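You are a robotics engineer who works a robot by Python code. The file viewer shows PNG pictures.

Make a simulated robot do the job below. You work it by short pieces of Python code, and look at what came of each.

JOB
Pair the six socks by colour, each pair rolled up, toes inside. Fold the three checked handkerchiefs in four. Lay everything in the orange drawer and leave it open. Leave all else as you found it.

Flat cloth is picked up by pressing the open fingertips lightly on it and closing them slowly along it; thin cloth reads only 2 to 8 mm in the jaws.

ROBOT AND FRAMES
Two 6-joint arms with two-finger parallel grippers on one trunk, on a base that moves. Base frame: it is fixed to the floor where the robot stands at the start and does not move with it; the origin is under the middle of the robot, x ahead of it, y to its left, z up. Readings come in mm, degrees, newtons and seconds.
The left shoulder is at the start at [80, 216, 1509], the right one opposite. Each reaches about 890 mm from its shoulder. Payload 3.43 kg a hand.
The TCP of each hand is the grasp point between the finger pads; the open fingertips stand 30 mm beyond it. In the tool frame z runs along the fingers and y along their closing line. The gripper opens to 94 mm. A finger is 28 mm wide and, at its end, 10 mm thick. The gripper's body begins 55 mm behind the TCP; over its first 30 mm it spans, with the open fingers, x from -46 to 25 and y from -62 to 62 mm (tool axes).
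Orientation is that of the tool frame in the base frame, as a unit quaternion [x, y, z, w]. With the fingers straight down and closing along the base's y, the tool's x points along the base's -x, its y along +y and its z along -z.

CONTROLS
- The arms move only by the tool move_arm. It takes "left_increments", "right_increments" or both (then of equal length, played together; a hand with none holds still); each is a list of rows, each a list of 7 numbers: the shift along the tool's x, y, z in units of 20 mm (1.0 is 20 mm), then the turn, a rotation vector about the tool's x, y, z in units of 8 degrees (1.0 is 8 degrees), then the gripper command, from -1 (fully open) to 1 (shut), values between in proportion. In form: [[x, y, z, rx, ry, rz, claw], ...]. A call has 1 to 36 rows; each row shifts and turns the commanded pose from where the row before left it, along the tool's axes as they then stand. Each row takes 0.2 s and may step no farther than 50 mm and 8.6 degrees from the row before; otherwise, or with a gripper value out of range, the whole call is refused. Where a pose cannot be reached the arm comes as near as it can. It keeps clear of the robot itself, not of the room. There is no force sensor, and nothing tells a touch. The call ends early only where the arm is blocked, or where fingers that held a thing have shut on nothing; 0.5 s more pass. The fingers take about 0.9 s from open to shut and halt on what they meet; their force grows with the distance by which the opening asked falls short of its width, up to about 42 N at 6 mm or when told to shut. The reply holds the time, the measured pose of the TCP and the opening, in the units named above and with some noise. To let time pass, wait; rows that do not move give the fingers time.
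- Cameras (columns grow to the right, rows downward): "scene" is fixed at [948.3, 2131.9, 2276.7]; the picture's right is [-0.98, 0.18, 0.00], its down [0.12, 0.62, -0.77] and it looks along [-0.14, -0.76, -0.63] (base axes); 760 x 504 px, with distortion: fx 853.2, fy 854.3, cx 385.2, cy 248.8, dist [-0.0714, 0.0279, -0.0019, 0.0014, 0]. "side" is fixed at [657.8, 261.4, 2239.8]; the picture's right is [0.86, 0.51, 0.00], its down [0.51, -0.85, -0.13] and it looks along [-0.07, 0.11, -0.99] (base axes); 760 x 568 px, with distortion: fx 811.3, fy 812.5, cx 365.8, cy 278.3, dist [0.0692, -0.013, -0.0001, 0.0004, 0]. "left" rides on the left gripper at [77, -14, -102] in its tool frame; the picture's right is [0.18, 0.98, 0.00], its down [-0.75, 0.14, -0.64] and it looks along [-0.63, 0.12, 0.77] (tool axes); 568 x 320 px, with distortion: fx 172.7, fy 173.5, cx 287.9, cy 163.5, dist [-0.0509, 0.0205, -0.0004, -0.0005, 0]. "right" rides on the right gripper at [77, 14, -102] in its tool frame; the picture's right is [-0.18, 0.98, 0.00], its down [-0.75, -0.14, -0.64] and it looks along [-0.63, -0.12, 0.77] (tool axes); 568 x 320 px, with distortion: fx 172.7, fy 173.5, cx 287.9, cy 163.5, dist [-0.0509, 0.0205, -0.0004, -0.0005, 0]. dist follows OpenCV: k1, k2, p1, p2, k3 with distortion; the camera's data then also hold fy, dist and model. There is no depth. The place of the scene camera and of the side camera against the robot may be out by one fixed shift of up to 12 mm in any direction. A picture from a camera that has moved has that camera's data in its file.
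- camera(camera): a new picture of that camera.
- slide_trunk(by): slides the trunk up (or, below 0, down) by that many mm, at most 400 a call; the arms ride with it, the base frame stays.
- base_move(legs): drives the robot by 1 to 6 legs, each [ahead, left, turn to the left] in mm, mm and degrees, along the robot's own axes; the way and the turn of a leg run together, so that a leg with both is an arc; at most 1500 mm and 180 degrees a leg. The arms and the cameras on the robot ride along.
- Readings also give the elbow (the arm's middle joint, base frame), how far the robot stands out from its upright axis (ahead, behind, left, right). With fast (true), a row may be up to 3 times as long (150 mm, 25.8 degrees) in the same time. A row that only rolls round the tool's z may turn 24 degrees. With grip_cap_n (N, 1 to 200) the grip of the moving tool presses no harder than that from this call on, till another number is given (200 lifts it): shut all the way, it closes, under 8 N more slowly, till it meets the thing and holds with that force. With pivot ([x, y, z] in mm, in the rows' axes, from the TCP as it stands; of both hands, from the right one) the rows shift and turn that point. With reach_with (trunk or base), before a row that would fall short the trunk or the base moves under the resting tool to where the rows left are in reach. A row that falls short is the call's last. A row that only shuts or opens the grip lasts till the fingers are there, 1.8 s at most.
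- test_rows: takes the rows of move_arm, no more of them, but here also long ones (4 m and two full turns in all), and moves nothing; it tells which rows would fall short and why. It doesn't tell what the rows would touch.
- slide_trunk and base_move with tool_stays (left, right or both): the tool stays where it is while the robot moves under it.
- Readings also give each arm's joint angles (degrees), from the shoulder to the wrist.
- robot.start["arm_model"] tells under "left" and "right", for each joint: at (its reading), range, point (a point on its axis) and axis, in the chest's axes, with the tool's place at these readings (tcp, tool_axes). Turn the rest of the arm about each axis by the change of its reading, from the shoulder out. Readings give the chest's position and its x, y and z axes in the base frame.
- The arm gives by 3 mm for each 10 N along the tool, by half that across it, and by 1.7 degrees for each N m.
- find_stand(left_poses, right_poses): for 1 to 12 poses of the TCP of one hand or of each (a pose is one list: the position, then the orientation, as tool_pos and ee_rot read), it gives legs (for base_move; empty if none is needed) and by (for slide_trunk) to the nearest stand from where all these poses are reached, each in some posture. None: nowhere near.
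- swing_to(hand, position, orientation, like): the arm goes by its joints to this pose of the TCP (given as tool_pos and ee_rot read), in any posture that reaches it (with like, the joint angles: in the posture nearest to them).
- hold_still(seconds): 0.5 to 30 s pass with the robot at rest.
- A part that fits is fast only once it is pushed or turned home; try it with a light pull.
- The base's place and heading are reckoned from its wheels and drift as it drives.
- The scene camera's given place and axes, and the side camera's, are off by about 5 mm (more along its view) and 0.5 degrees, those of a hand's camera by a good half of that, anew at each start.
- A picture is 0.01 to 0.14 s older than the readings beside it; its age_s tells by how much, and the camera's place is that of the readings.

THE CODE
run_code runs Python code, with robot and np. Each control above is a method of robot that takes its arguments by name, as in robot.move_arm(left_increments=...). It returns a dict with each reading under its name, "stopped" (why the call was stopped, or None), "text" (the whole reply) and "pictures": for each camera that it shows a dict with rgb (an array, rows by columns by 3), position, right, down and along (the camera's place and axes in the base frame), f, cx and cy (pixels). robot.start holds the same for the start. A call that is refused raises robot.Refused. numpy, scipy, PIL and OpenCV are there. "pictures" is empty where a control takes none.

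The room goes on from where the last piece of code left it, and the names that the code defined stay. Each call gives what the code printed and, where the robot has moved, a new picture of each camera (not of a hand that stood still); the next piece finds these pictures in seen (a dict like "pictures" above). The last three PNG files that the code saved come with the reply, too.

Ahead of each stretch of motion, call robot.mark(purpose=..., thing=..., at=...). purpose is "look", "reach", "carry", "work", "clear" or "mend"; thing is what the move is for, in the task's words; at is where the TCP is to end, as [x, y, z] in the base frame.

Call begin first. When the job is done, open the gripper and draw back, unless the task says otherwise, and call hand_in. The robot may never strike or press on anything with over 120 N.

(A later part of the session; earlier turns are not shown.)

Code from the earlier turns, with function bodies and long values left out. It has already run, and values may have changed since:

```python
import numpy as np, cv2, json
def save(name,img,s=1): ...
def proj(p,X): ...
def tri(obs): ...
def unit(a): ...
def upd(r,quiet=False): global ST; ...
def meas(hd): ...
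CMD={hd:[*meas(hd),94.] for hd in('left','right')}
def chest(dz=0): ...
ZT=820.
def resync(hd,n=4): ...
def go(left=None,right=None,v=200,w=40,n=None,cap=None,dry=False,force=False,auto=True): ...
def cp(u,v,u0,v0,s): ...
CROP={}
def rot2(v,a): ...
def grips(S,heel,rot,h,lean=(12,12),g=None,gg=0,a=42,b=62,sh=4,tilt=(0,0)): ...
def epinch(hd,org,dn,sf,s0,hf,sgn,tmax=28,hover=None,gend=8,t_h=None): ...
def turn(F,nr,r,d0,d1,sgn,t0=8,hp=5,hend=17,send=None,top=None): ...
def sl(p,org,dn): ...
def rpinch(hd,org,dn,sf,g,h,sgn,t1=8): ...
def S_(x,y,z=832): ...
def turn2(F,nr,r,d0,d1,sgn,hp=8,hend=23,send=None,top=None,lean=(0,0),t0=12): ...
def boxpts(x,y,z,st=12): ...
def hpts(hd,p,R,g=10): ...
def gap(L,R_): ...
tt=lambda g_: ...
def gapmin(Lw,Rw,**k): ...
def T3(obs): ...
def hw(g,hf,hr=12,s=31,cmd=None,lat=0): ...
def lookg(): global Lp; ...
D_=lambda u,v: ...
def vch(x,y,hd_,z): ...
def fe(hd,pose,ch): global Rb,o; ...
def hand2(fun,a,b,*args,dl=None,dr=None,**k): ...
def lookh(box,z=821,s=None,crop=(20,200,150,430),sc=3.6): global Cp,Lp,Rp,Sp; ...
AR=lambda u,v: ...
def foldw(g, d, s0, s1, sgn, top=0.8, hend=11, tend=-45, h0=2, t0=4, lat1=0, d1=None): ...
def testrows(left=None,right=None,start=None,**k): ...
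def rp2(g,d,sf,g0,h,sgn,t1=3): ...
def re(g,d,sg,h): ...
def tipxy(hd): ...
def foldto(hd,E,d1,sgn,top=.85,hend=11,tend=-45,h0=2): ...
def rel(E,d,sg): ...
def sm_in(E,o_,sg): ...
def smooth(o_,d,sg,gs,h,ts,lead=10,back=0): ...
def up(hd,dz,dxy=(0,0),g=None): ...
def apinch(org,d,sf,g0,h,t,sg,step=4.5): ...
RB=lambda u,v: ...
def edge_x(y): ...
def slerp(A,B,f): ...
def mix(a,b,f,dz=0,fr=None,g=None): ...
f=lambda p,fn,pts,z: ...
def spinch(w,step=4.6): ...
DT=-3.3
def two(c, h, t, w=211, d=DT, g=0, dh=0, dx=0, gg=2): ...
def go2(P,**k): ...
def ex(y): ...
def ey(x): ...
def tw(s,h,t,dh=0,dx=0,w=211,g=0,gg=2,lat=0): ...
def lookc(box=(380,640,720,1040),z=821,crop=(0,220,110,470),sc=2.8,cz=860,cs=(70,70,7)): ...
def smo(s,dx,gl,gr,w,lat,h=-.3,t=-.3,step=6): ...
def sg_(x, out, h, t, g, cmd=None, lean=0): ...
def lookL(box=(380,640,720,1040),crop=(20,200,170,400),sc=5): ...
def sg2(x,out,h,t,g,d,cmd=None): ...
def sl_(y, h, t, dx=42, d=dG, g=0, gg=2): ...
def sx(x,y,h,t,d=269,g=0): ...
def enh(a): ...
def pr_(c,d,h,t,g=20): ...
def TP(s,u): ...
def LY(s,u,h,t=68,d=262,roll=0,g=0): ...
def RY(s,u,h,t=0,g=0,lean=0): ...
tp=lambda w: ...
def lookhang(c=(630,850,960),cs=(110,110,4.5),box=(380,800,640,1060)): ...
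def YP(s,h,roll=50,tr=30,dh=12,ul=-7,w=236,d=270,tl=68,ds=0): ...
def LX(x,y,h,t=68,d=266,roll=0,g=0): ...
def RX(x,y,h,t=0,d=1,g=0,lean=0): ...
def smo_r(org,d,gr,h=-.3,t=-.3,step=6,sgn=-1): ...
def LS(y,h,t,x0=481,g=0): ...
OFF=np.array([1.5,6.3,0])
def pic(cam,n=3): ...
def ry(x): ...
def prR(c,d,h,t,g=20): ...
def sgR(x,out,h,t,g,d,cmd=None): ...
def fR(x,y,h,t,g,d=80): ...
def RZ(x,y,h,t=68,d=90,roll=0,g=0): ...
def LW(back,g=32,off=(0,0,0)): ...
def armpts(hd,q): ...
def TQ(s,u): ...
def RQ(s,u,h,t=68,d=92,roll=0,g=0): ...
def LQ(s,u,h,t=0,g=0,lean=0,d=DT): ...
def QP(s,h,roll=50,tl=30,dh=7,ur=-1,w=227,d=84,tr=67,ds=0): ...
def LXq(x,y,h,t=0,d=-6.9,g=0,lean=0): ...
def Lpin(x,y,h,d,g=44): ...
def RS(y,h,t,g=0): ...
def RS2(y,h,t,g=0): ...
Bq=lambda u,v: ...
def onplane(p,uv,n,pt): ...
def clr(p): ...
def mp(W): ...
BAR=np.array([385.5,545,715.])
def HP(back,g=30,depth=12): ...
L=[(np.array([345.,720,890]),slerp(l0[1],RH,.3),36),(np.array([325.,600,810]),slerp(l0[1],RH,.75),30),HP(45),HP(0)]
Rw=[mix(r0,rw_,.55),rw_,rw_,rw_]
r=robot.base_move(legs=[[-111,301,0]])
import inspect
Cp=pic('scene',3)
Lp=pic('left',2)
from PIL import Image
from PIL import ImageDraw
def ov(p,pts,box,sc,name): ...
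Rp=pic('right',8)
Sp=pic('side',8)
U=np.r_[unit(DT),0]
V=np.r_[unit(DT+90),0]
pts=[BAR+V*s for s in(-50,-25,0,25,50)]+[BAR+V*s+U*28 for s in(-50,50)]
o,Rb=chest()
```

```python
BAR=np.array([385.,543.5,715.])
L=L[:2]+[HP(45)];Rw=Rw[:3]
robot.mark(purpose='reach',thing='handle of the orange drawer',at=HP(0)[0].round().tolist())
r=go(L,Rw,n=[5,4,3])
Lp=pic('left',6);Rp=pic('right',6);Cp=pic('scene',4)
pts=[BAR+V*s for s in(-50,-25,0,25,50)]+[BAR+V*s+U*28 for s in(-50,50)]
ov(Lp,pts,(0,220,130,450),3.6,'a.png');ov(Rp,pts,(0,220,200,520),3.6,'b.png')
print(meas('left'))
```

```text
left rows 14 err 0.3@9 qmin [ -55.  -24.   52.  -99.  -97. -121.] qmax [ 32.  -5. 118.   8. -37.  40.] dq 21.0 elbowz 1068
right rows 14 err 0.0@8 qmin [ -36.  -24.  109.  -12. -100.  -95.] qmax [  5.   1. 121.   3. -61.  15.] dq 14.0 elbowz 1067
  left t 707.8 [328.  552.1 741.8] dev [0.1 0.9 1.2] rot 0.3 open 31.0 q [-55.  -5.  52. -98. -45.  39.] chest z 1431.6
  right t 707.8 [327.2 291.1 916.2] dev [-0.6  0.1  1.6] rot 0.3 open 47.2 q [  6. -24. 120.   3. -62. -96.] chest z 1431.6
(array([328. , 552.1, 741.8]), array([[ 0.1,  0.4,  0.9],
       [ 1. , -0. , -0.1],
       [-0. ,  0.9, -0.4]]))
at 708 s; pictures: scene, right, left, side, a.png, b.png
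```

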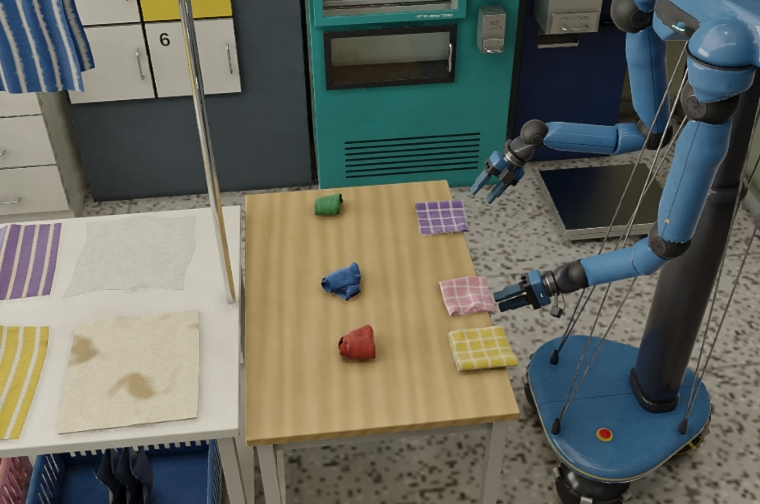

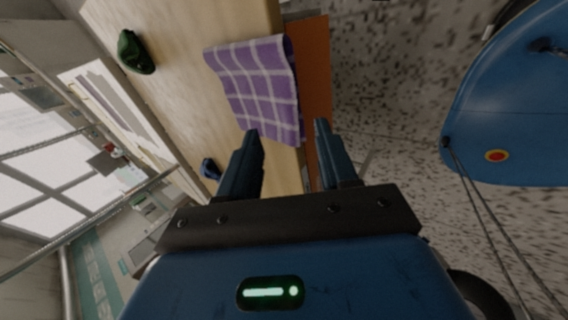

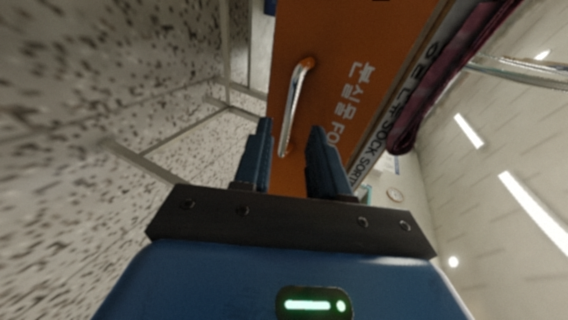

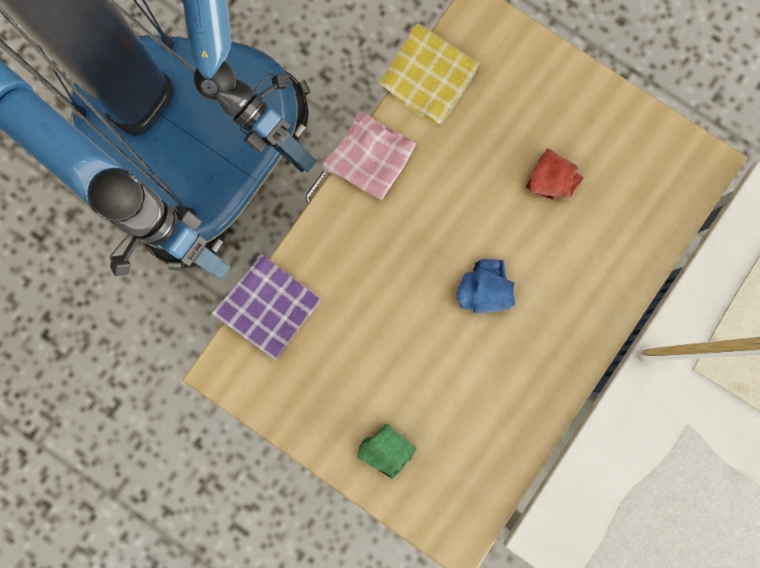

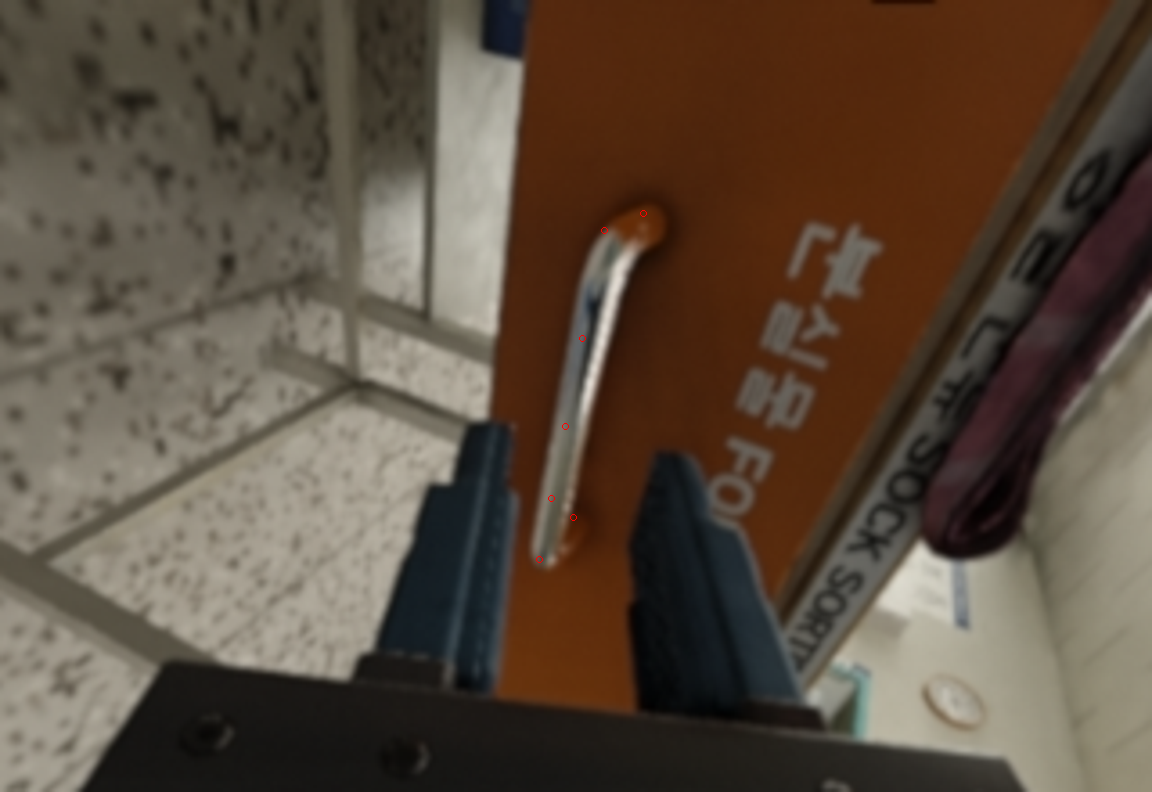

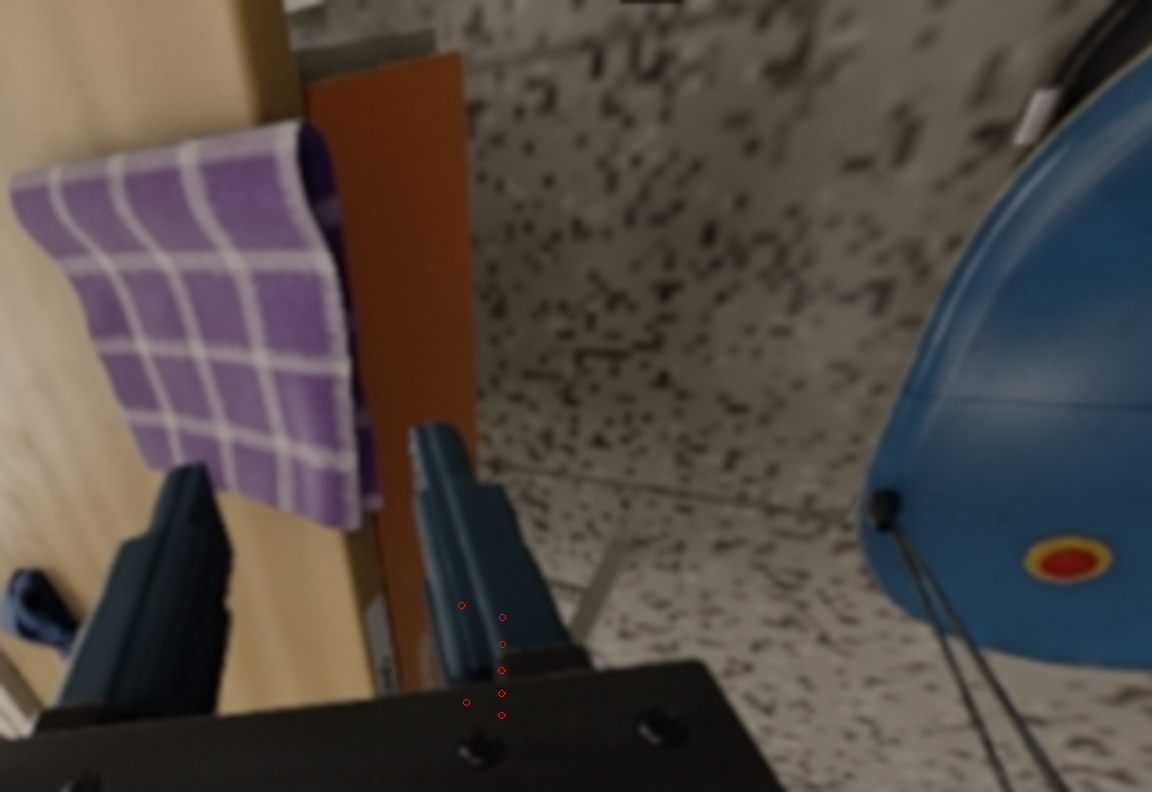

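```python
BAR=np.array([385.,543.,716.])
print(clr(HP(0,26,13)))
robot.mark(purpose='reach',thing='handle of the orange drawer',at=HP(0,26,13)[0].round().tolist())
r=go(left=[HP(8,26,13),HP(0,26,13)],n=[2,1],auto=False)
p,R,_=HP(0,26,13)
r=go(left=[(p,R,0)],n=[1],auto=False,cap=32)
print(r['stopped'])
Lp=pic('left',4);ov(Lp,pts,(0,220,130,450),3.6,'a.png');
testrows([(p-U*25,R,0)],None,n=[4])
testrows([(p-U*60,R,0)],None,n=[4])
```

```text
(43, 6)
left rows 3 err 0.1@1 qmin [ -52.   -1.   34. -113.  -43.   43.] qmax [ -47.    6.   46. -103.  -42.   52.] dq 8.0 elbowz 1069
  left t 708.9 [369.7 546.1 723.8] dev [0.1 1.  0.9] rot 0.4 open 25.9 q [ -47.    5.   34. -114.  -42.   52.] chest z 1431.6
left rows 1 err 0.0@0 qmin [ -47.    6.   34. -113.  -42.   52.] qmax [ -47.    6.   34. -113.  -42.   52.] dq 0 elbowz 1075
  left t 710.0 [369.3 546.5 723.6] dev [-0.3  1.4  0.7] rot 0.4 open 8.8 q [ -47.    5.   35. -113.  -42.   52.] chest z 1431.6
None
4 every row is in reach
4 every row is in reach
at 710 s; pictures: scene, left, side, a.png
```

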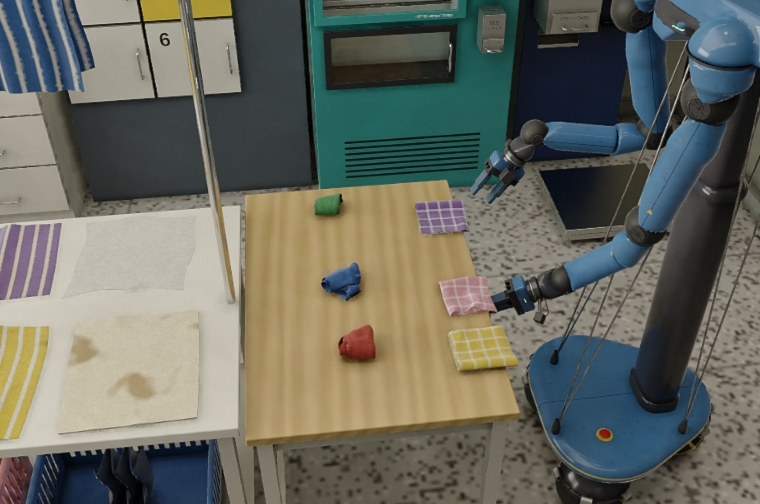

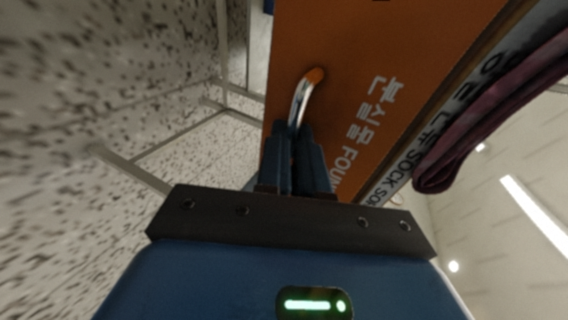

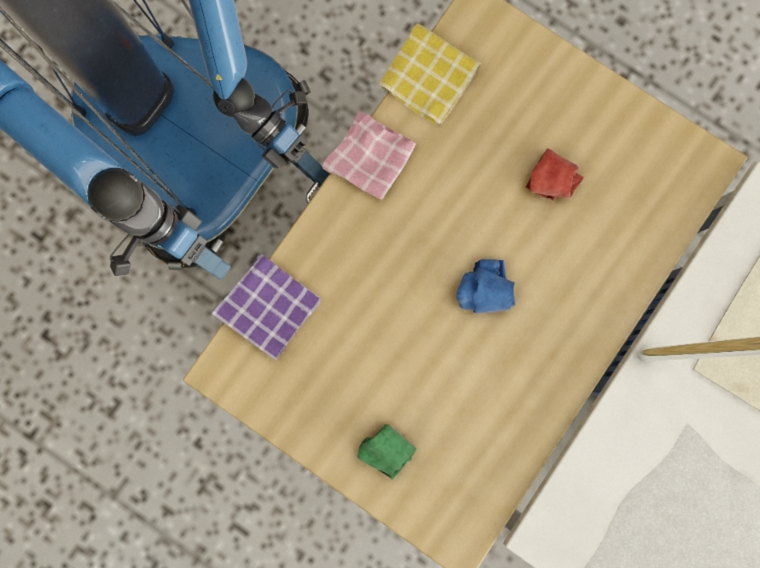

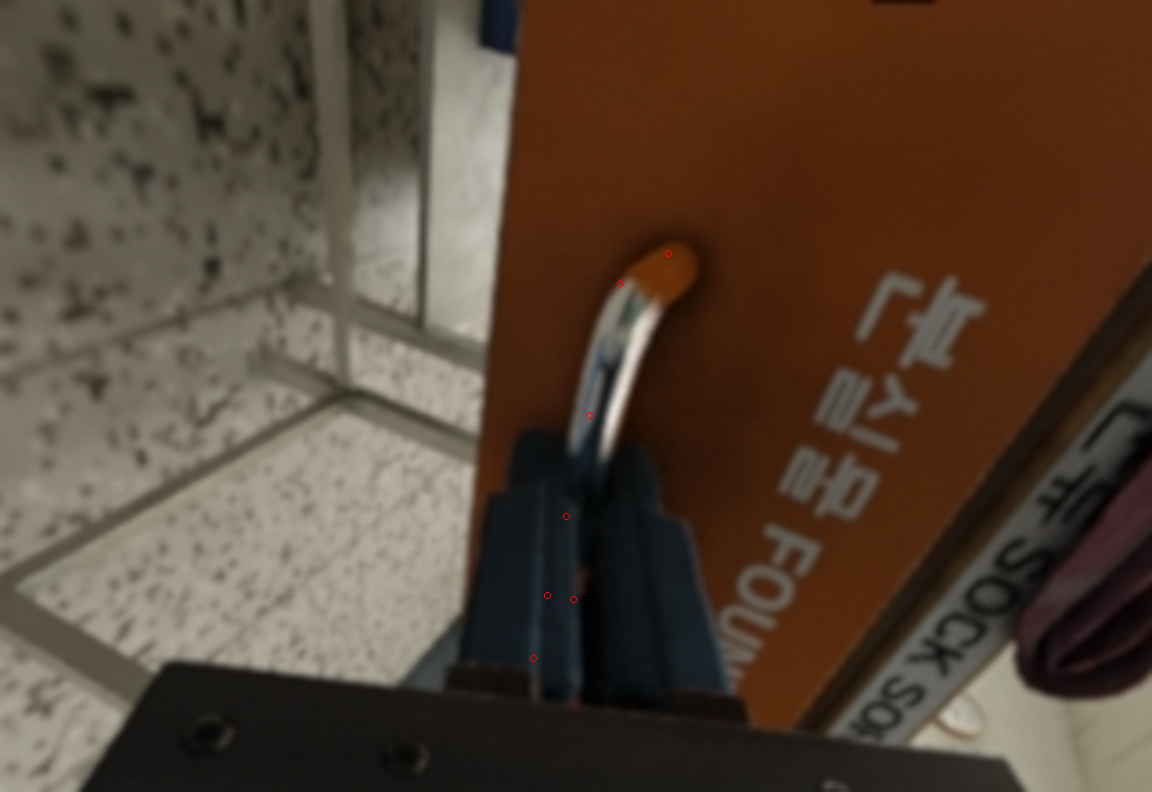

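```python
robot.mark(purpose='work',thing='orange drawer',at=(p-U*60).round().tolist())
r=go(left=[(p-U*12,R,0),(p-U*60,R,0)],n=[2,4],auto=False)
print(r['stopped'])
lookh((250,520,120,960),z=790,crop=(0,220,130,450),sc=2.6)
```

```text
left rows 6 err 0.2@1 qmin [ -59.   -2.   35. -112.  -49.   46.] qmax [ -48.    5.   43. -100.  -42.   51.] dq 3.0 elbowz 1069
  left t 711.6 [310.9 549.2 723.5] dev [1.2 0.7 0.6] rot 0.7 open 8.8 q [ -60.   -2.   43. -100.  -50.   46.] chest z 1431.7
None
at 712 s; pictures: scene, left, side, a.png, b.png, c.png
```

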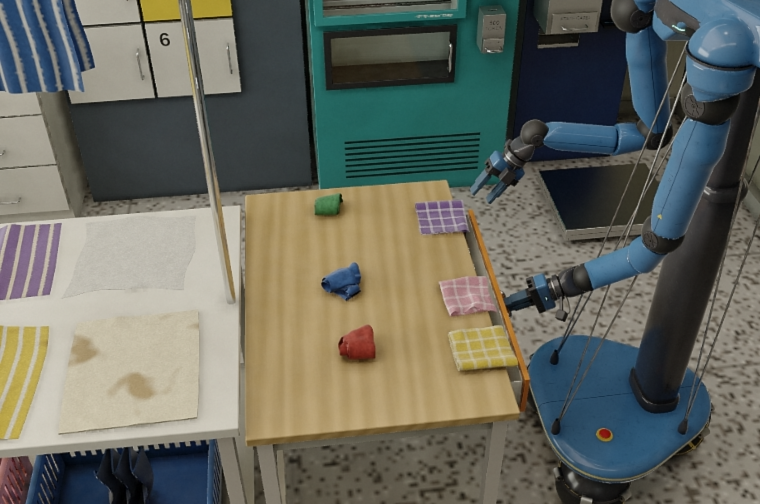

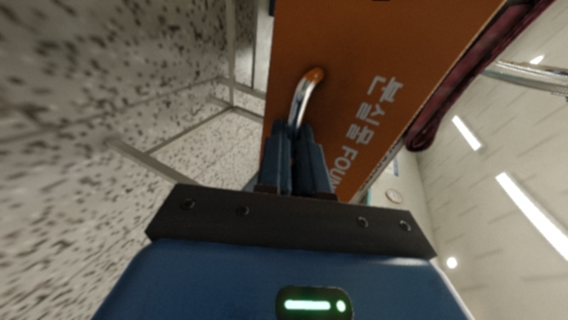

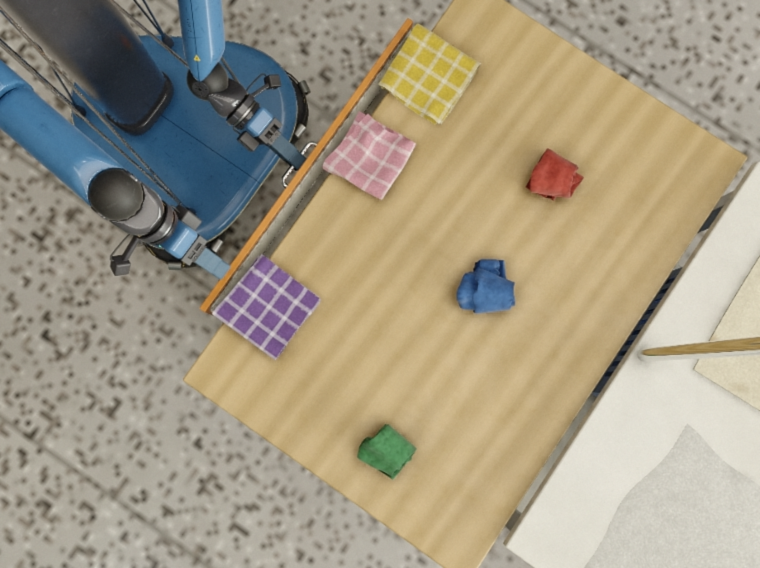

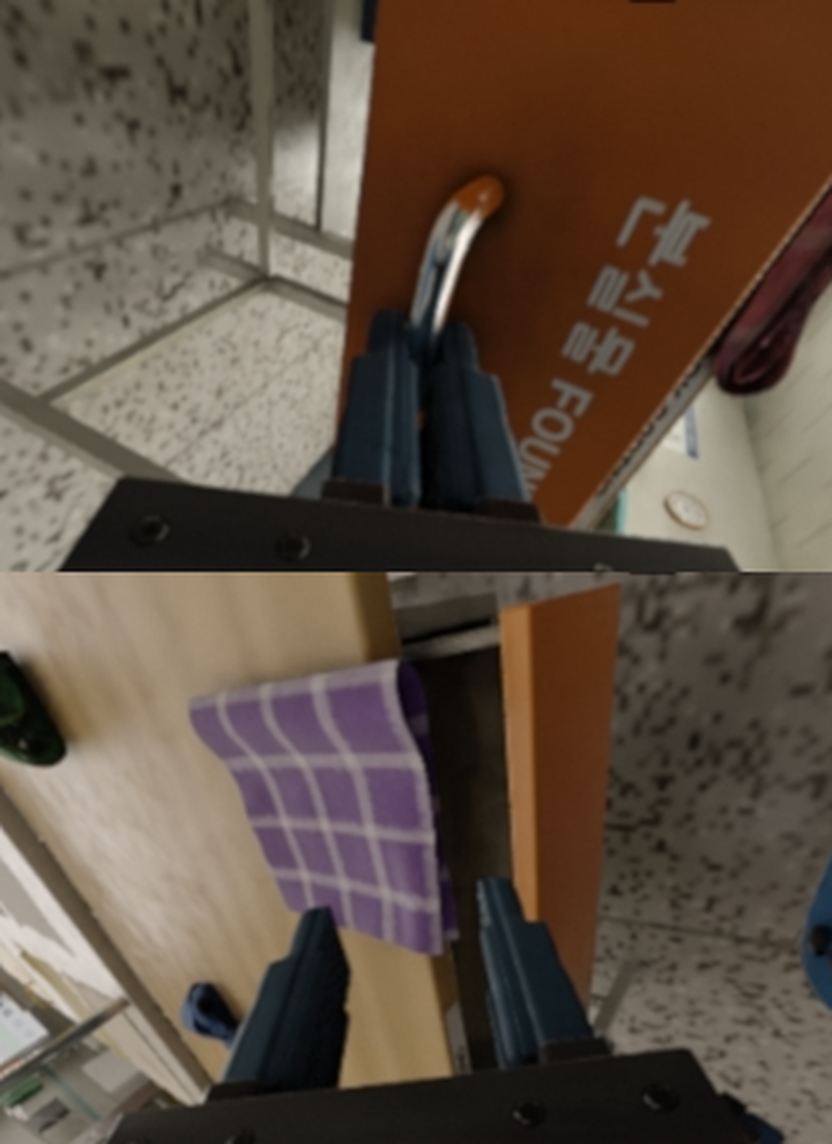

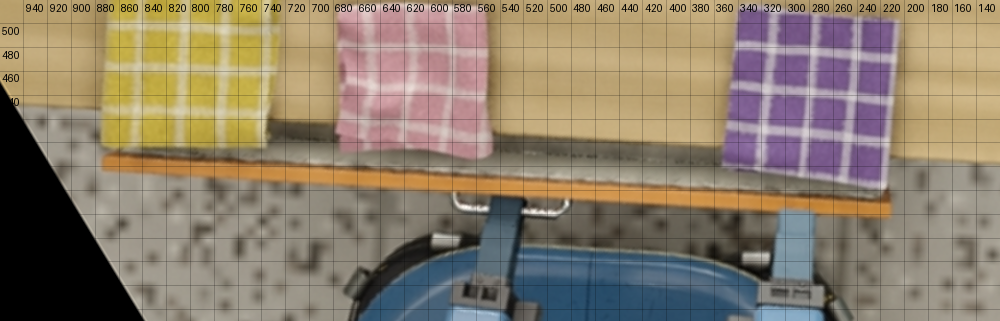

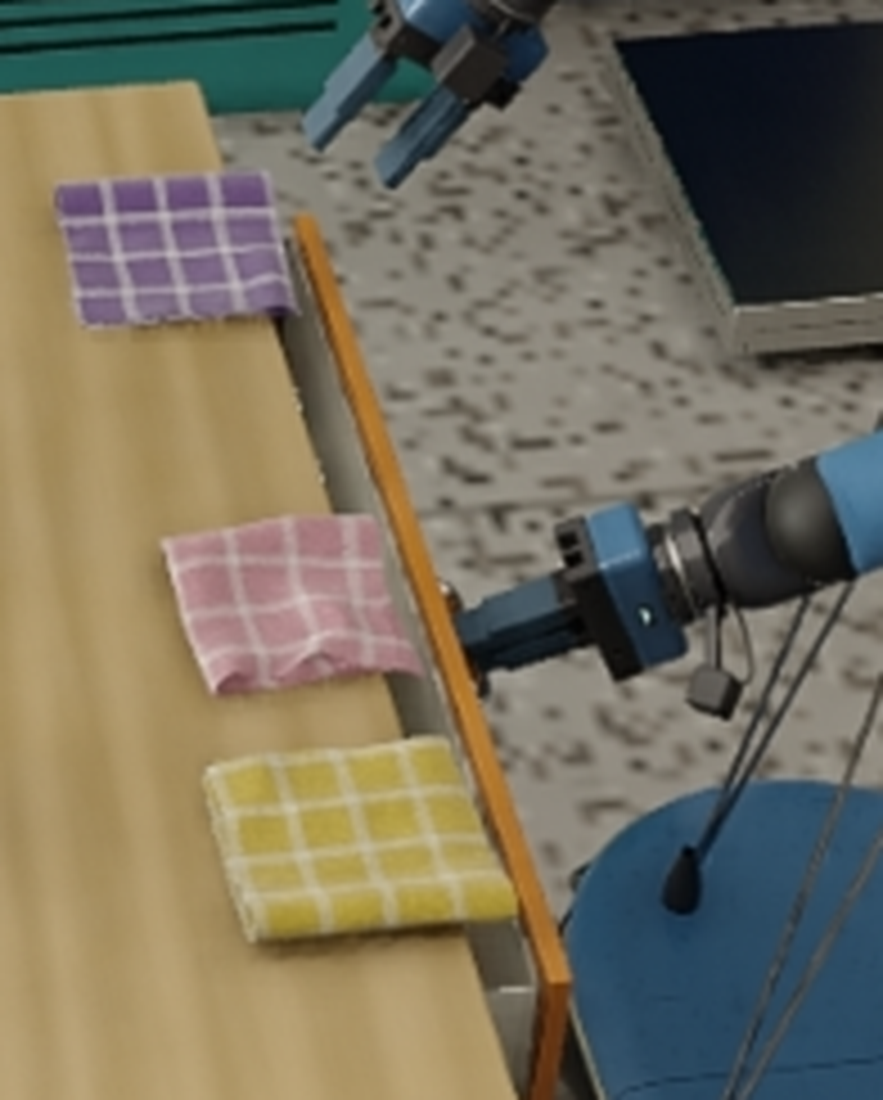

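```python
o,Rb=chest()
d=Rb.T@(-U*180);print(d)
robot.mark(purpose='work',thing='orange drawer',at=(p-U*240).round().tolist())
r=robot.base_move(legs=[[float(d[0]),float(d[1]),0]])
print(r['text'][:1500]);upd(r);o,Rb=chest();print(o,np.degrees(np.arctan2(Rb[1,0],Rb[0,0])))
print(meas('left')[0],meas('right')[0])
lookh((100,560,120,960),z=790,crop=(0,320,0,568),sc=2)
```

```text
[-180.     1.8   -0. ]
clock: 713.5
left_tool_pos: [137.8, 558.2, 723.5]
left_ee_rot: [0.619, 0.564, 0.354, 0.417]
left_opening: 8.8
left_joint angles: [-59.4, -1.5, 0.0, 42.9, -99.8, -49.4, 46.6]
left_elbow: [-133.0, 743.0, 1069.0]
right_tool_pos: [153.8, 300.4, 916.2]
right_ee_rot: [-0.654, 0.694, -0.221, 0.205]
right_opening: 47.2
right_joint angles: [5.2, -24.0, 0.0, 120.4, 2.6, -61.4, -95.1]
right_elbow: [-280.0, 353.0, 1086.0]
trunk travel left (down, up): [-763.0, 77.0]
robot x, y, heading: [-236.4, 560.4, -2.9]
stands out: [450.0, 350.0, 340.0, 340.0]
chest position: [-237.4, 556.1, 1431.6]
chest axes: [[0.9988, -0.0481, 0.0007], [0.0481, 0.9988, 0.0003], [-0.0007, -0.0002, 1.0]]
t 713.5 stopped: None
  left [137.8, 558.2, 723.5] open 8.8 q [-59.4, -1.5, 0.0, 42.9, -99.8, -49.4, 46.6]
  right [153.8, 300.4, 916.2] open 47.2 q [5.2, -24.0, 0.0, 120.4, 2.6, -61.4, -95.1]
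[-237.4  556.1 1431.6] -2.7571139253090675
[137.8 558.2 723.5] [153.8 300.4 916.2]
at 714 s; pictures: scene, right, left, side, a.png, b.png, c.png
```

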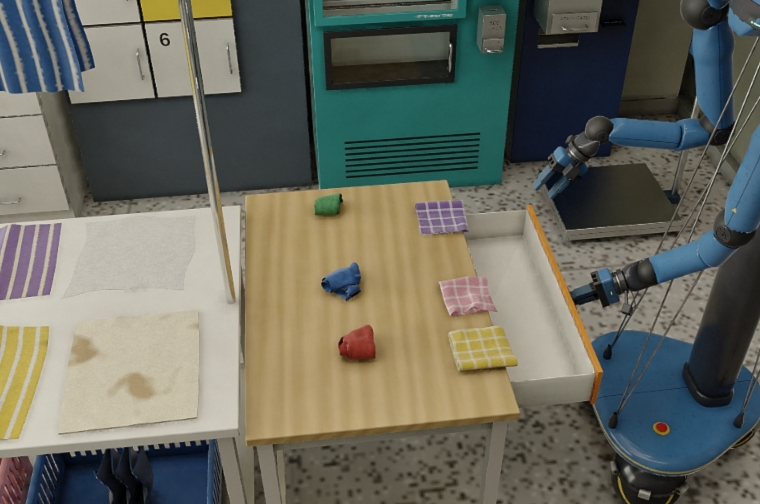

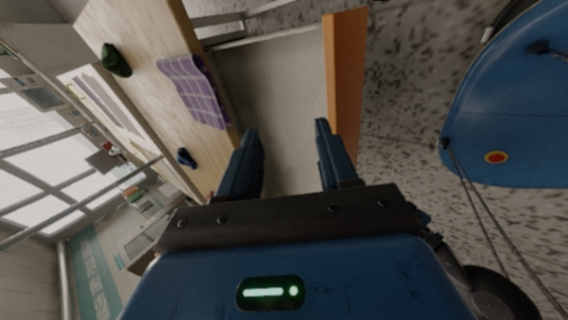

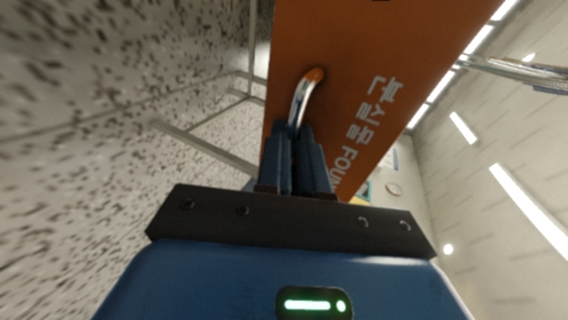

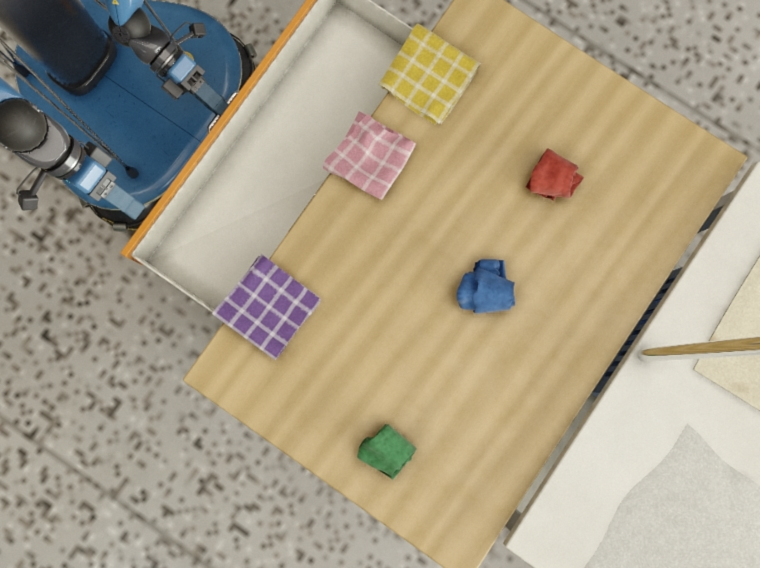

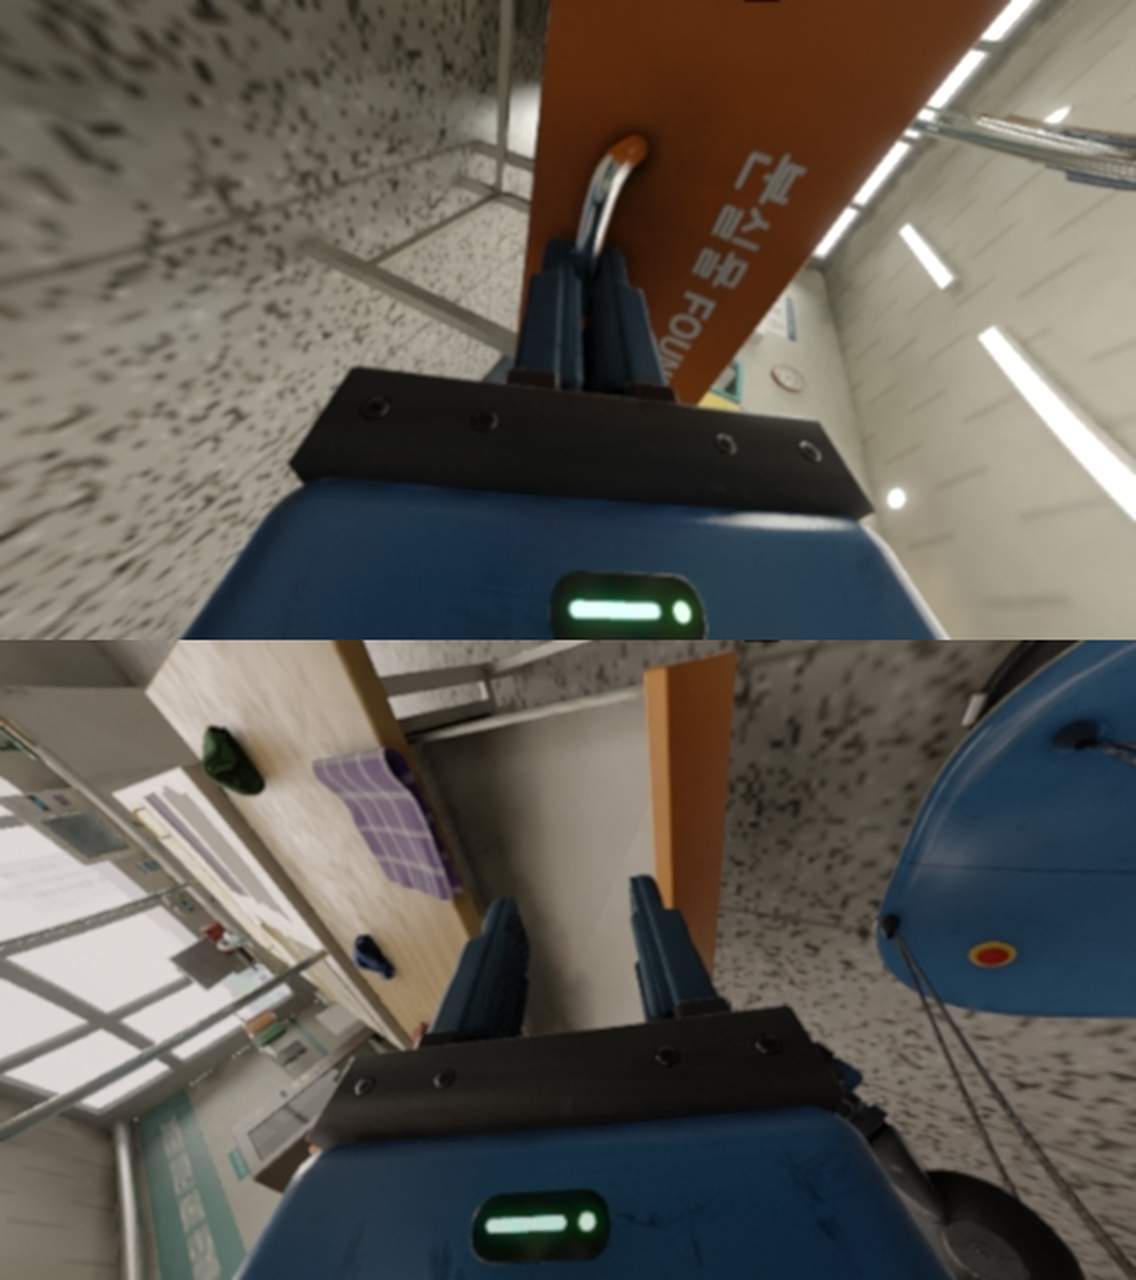

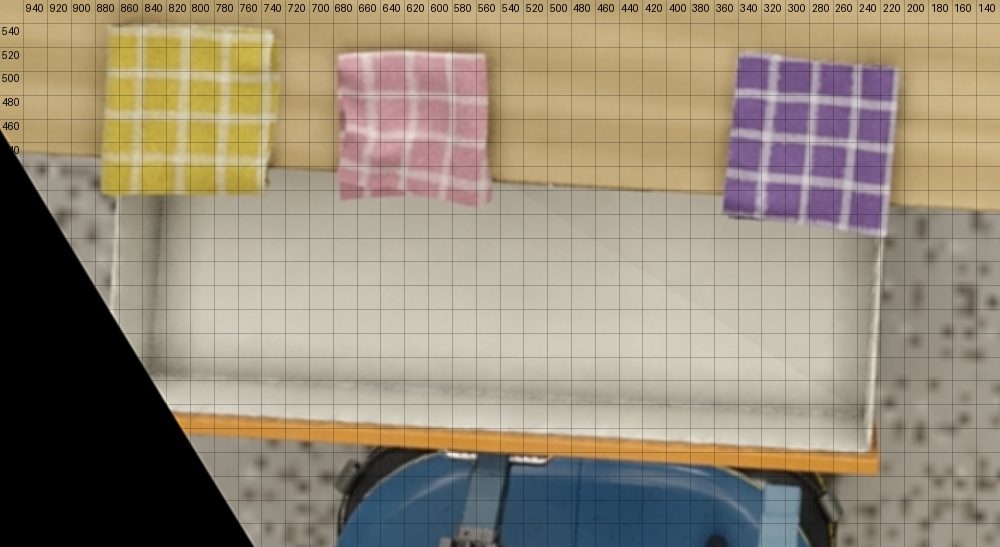

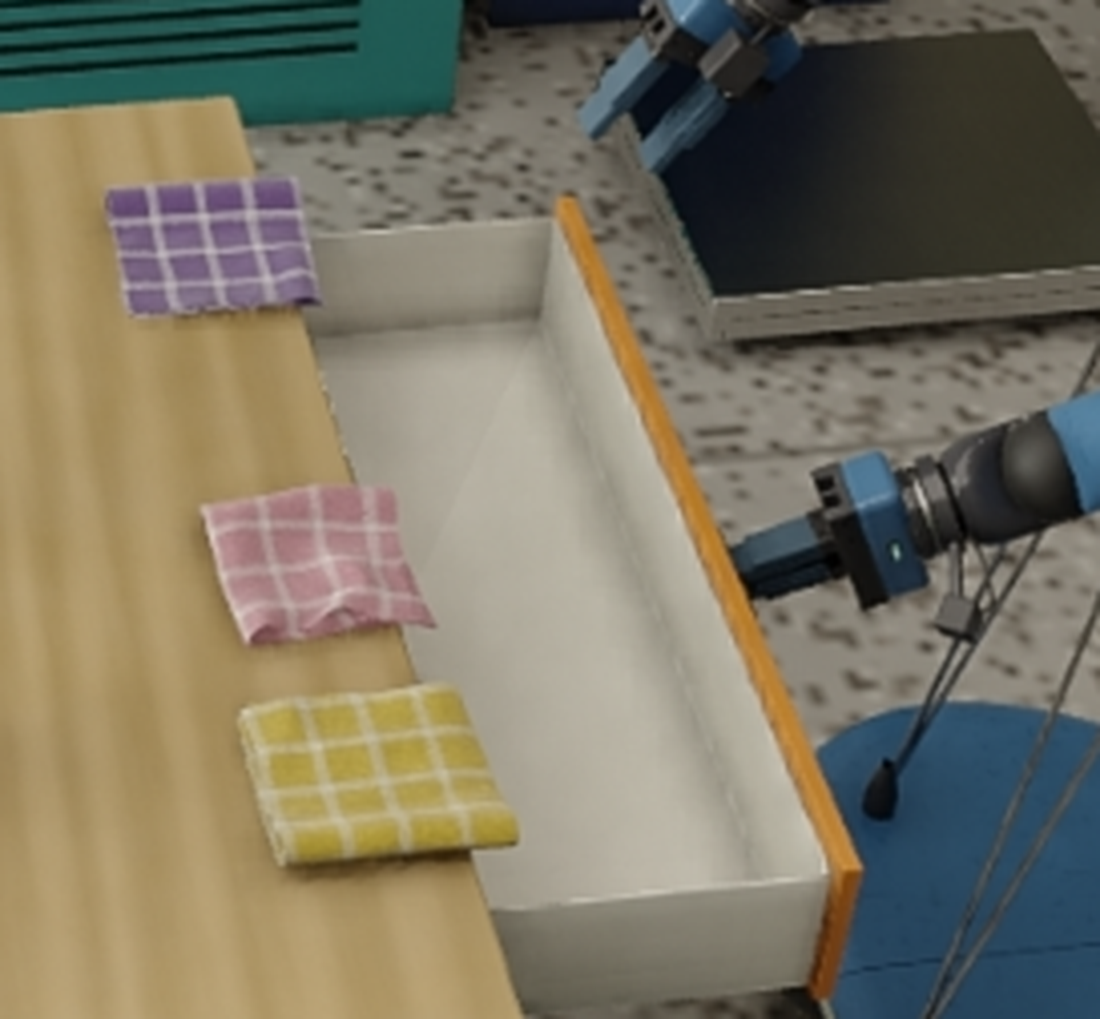

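```python
Sp=pic('side',10);Cp=pic('scene',10);Rp=pic('right',8)
def zoom(p,box,sc,name,e=False):
    a,b,c,d=box;im=p['rgb'][a:b,c:d].astype(float)
    if e:
        lo,hi=np.percentile(im,2),np.percentile(im,99.5);im=np.clip((im-lo)/(hi-lo),0,1)**e*255
    save(name,im,sc);CROP[name[0]]=(c,a,sc)
zoom(Sp,(0,330,110,440),3.5,'b.png',1.6);zoom(Cp,(190,420,440,620),5.5,'c.png',1.6);zoom(Rp,(0,200,150,400),4.5,'a.png',1)
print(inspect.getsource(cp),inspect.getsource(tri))
```

```text
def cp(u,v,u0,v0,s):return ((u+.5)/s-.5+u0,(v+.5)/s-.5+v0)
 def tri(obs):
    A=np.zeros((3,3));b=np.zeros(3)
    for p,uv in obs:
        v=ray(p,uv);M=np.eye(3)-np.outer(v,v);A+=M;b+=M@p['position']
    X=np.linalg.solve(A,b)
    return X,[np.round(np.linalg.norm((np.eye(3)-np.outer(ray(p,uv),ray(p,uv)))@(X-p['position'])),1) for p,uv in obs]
at 714 s; pictures: b.png, c.png, a.png
```

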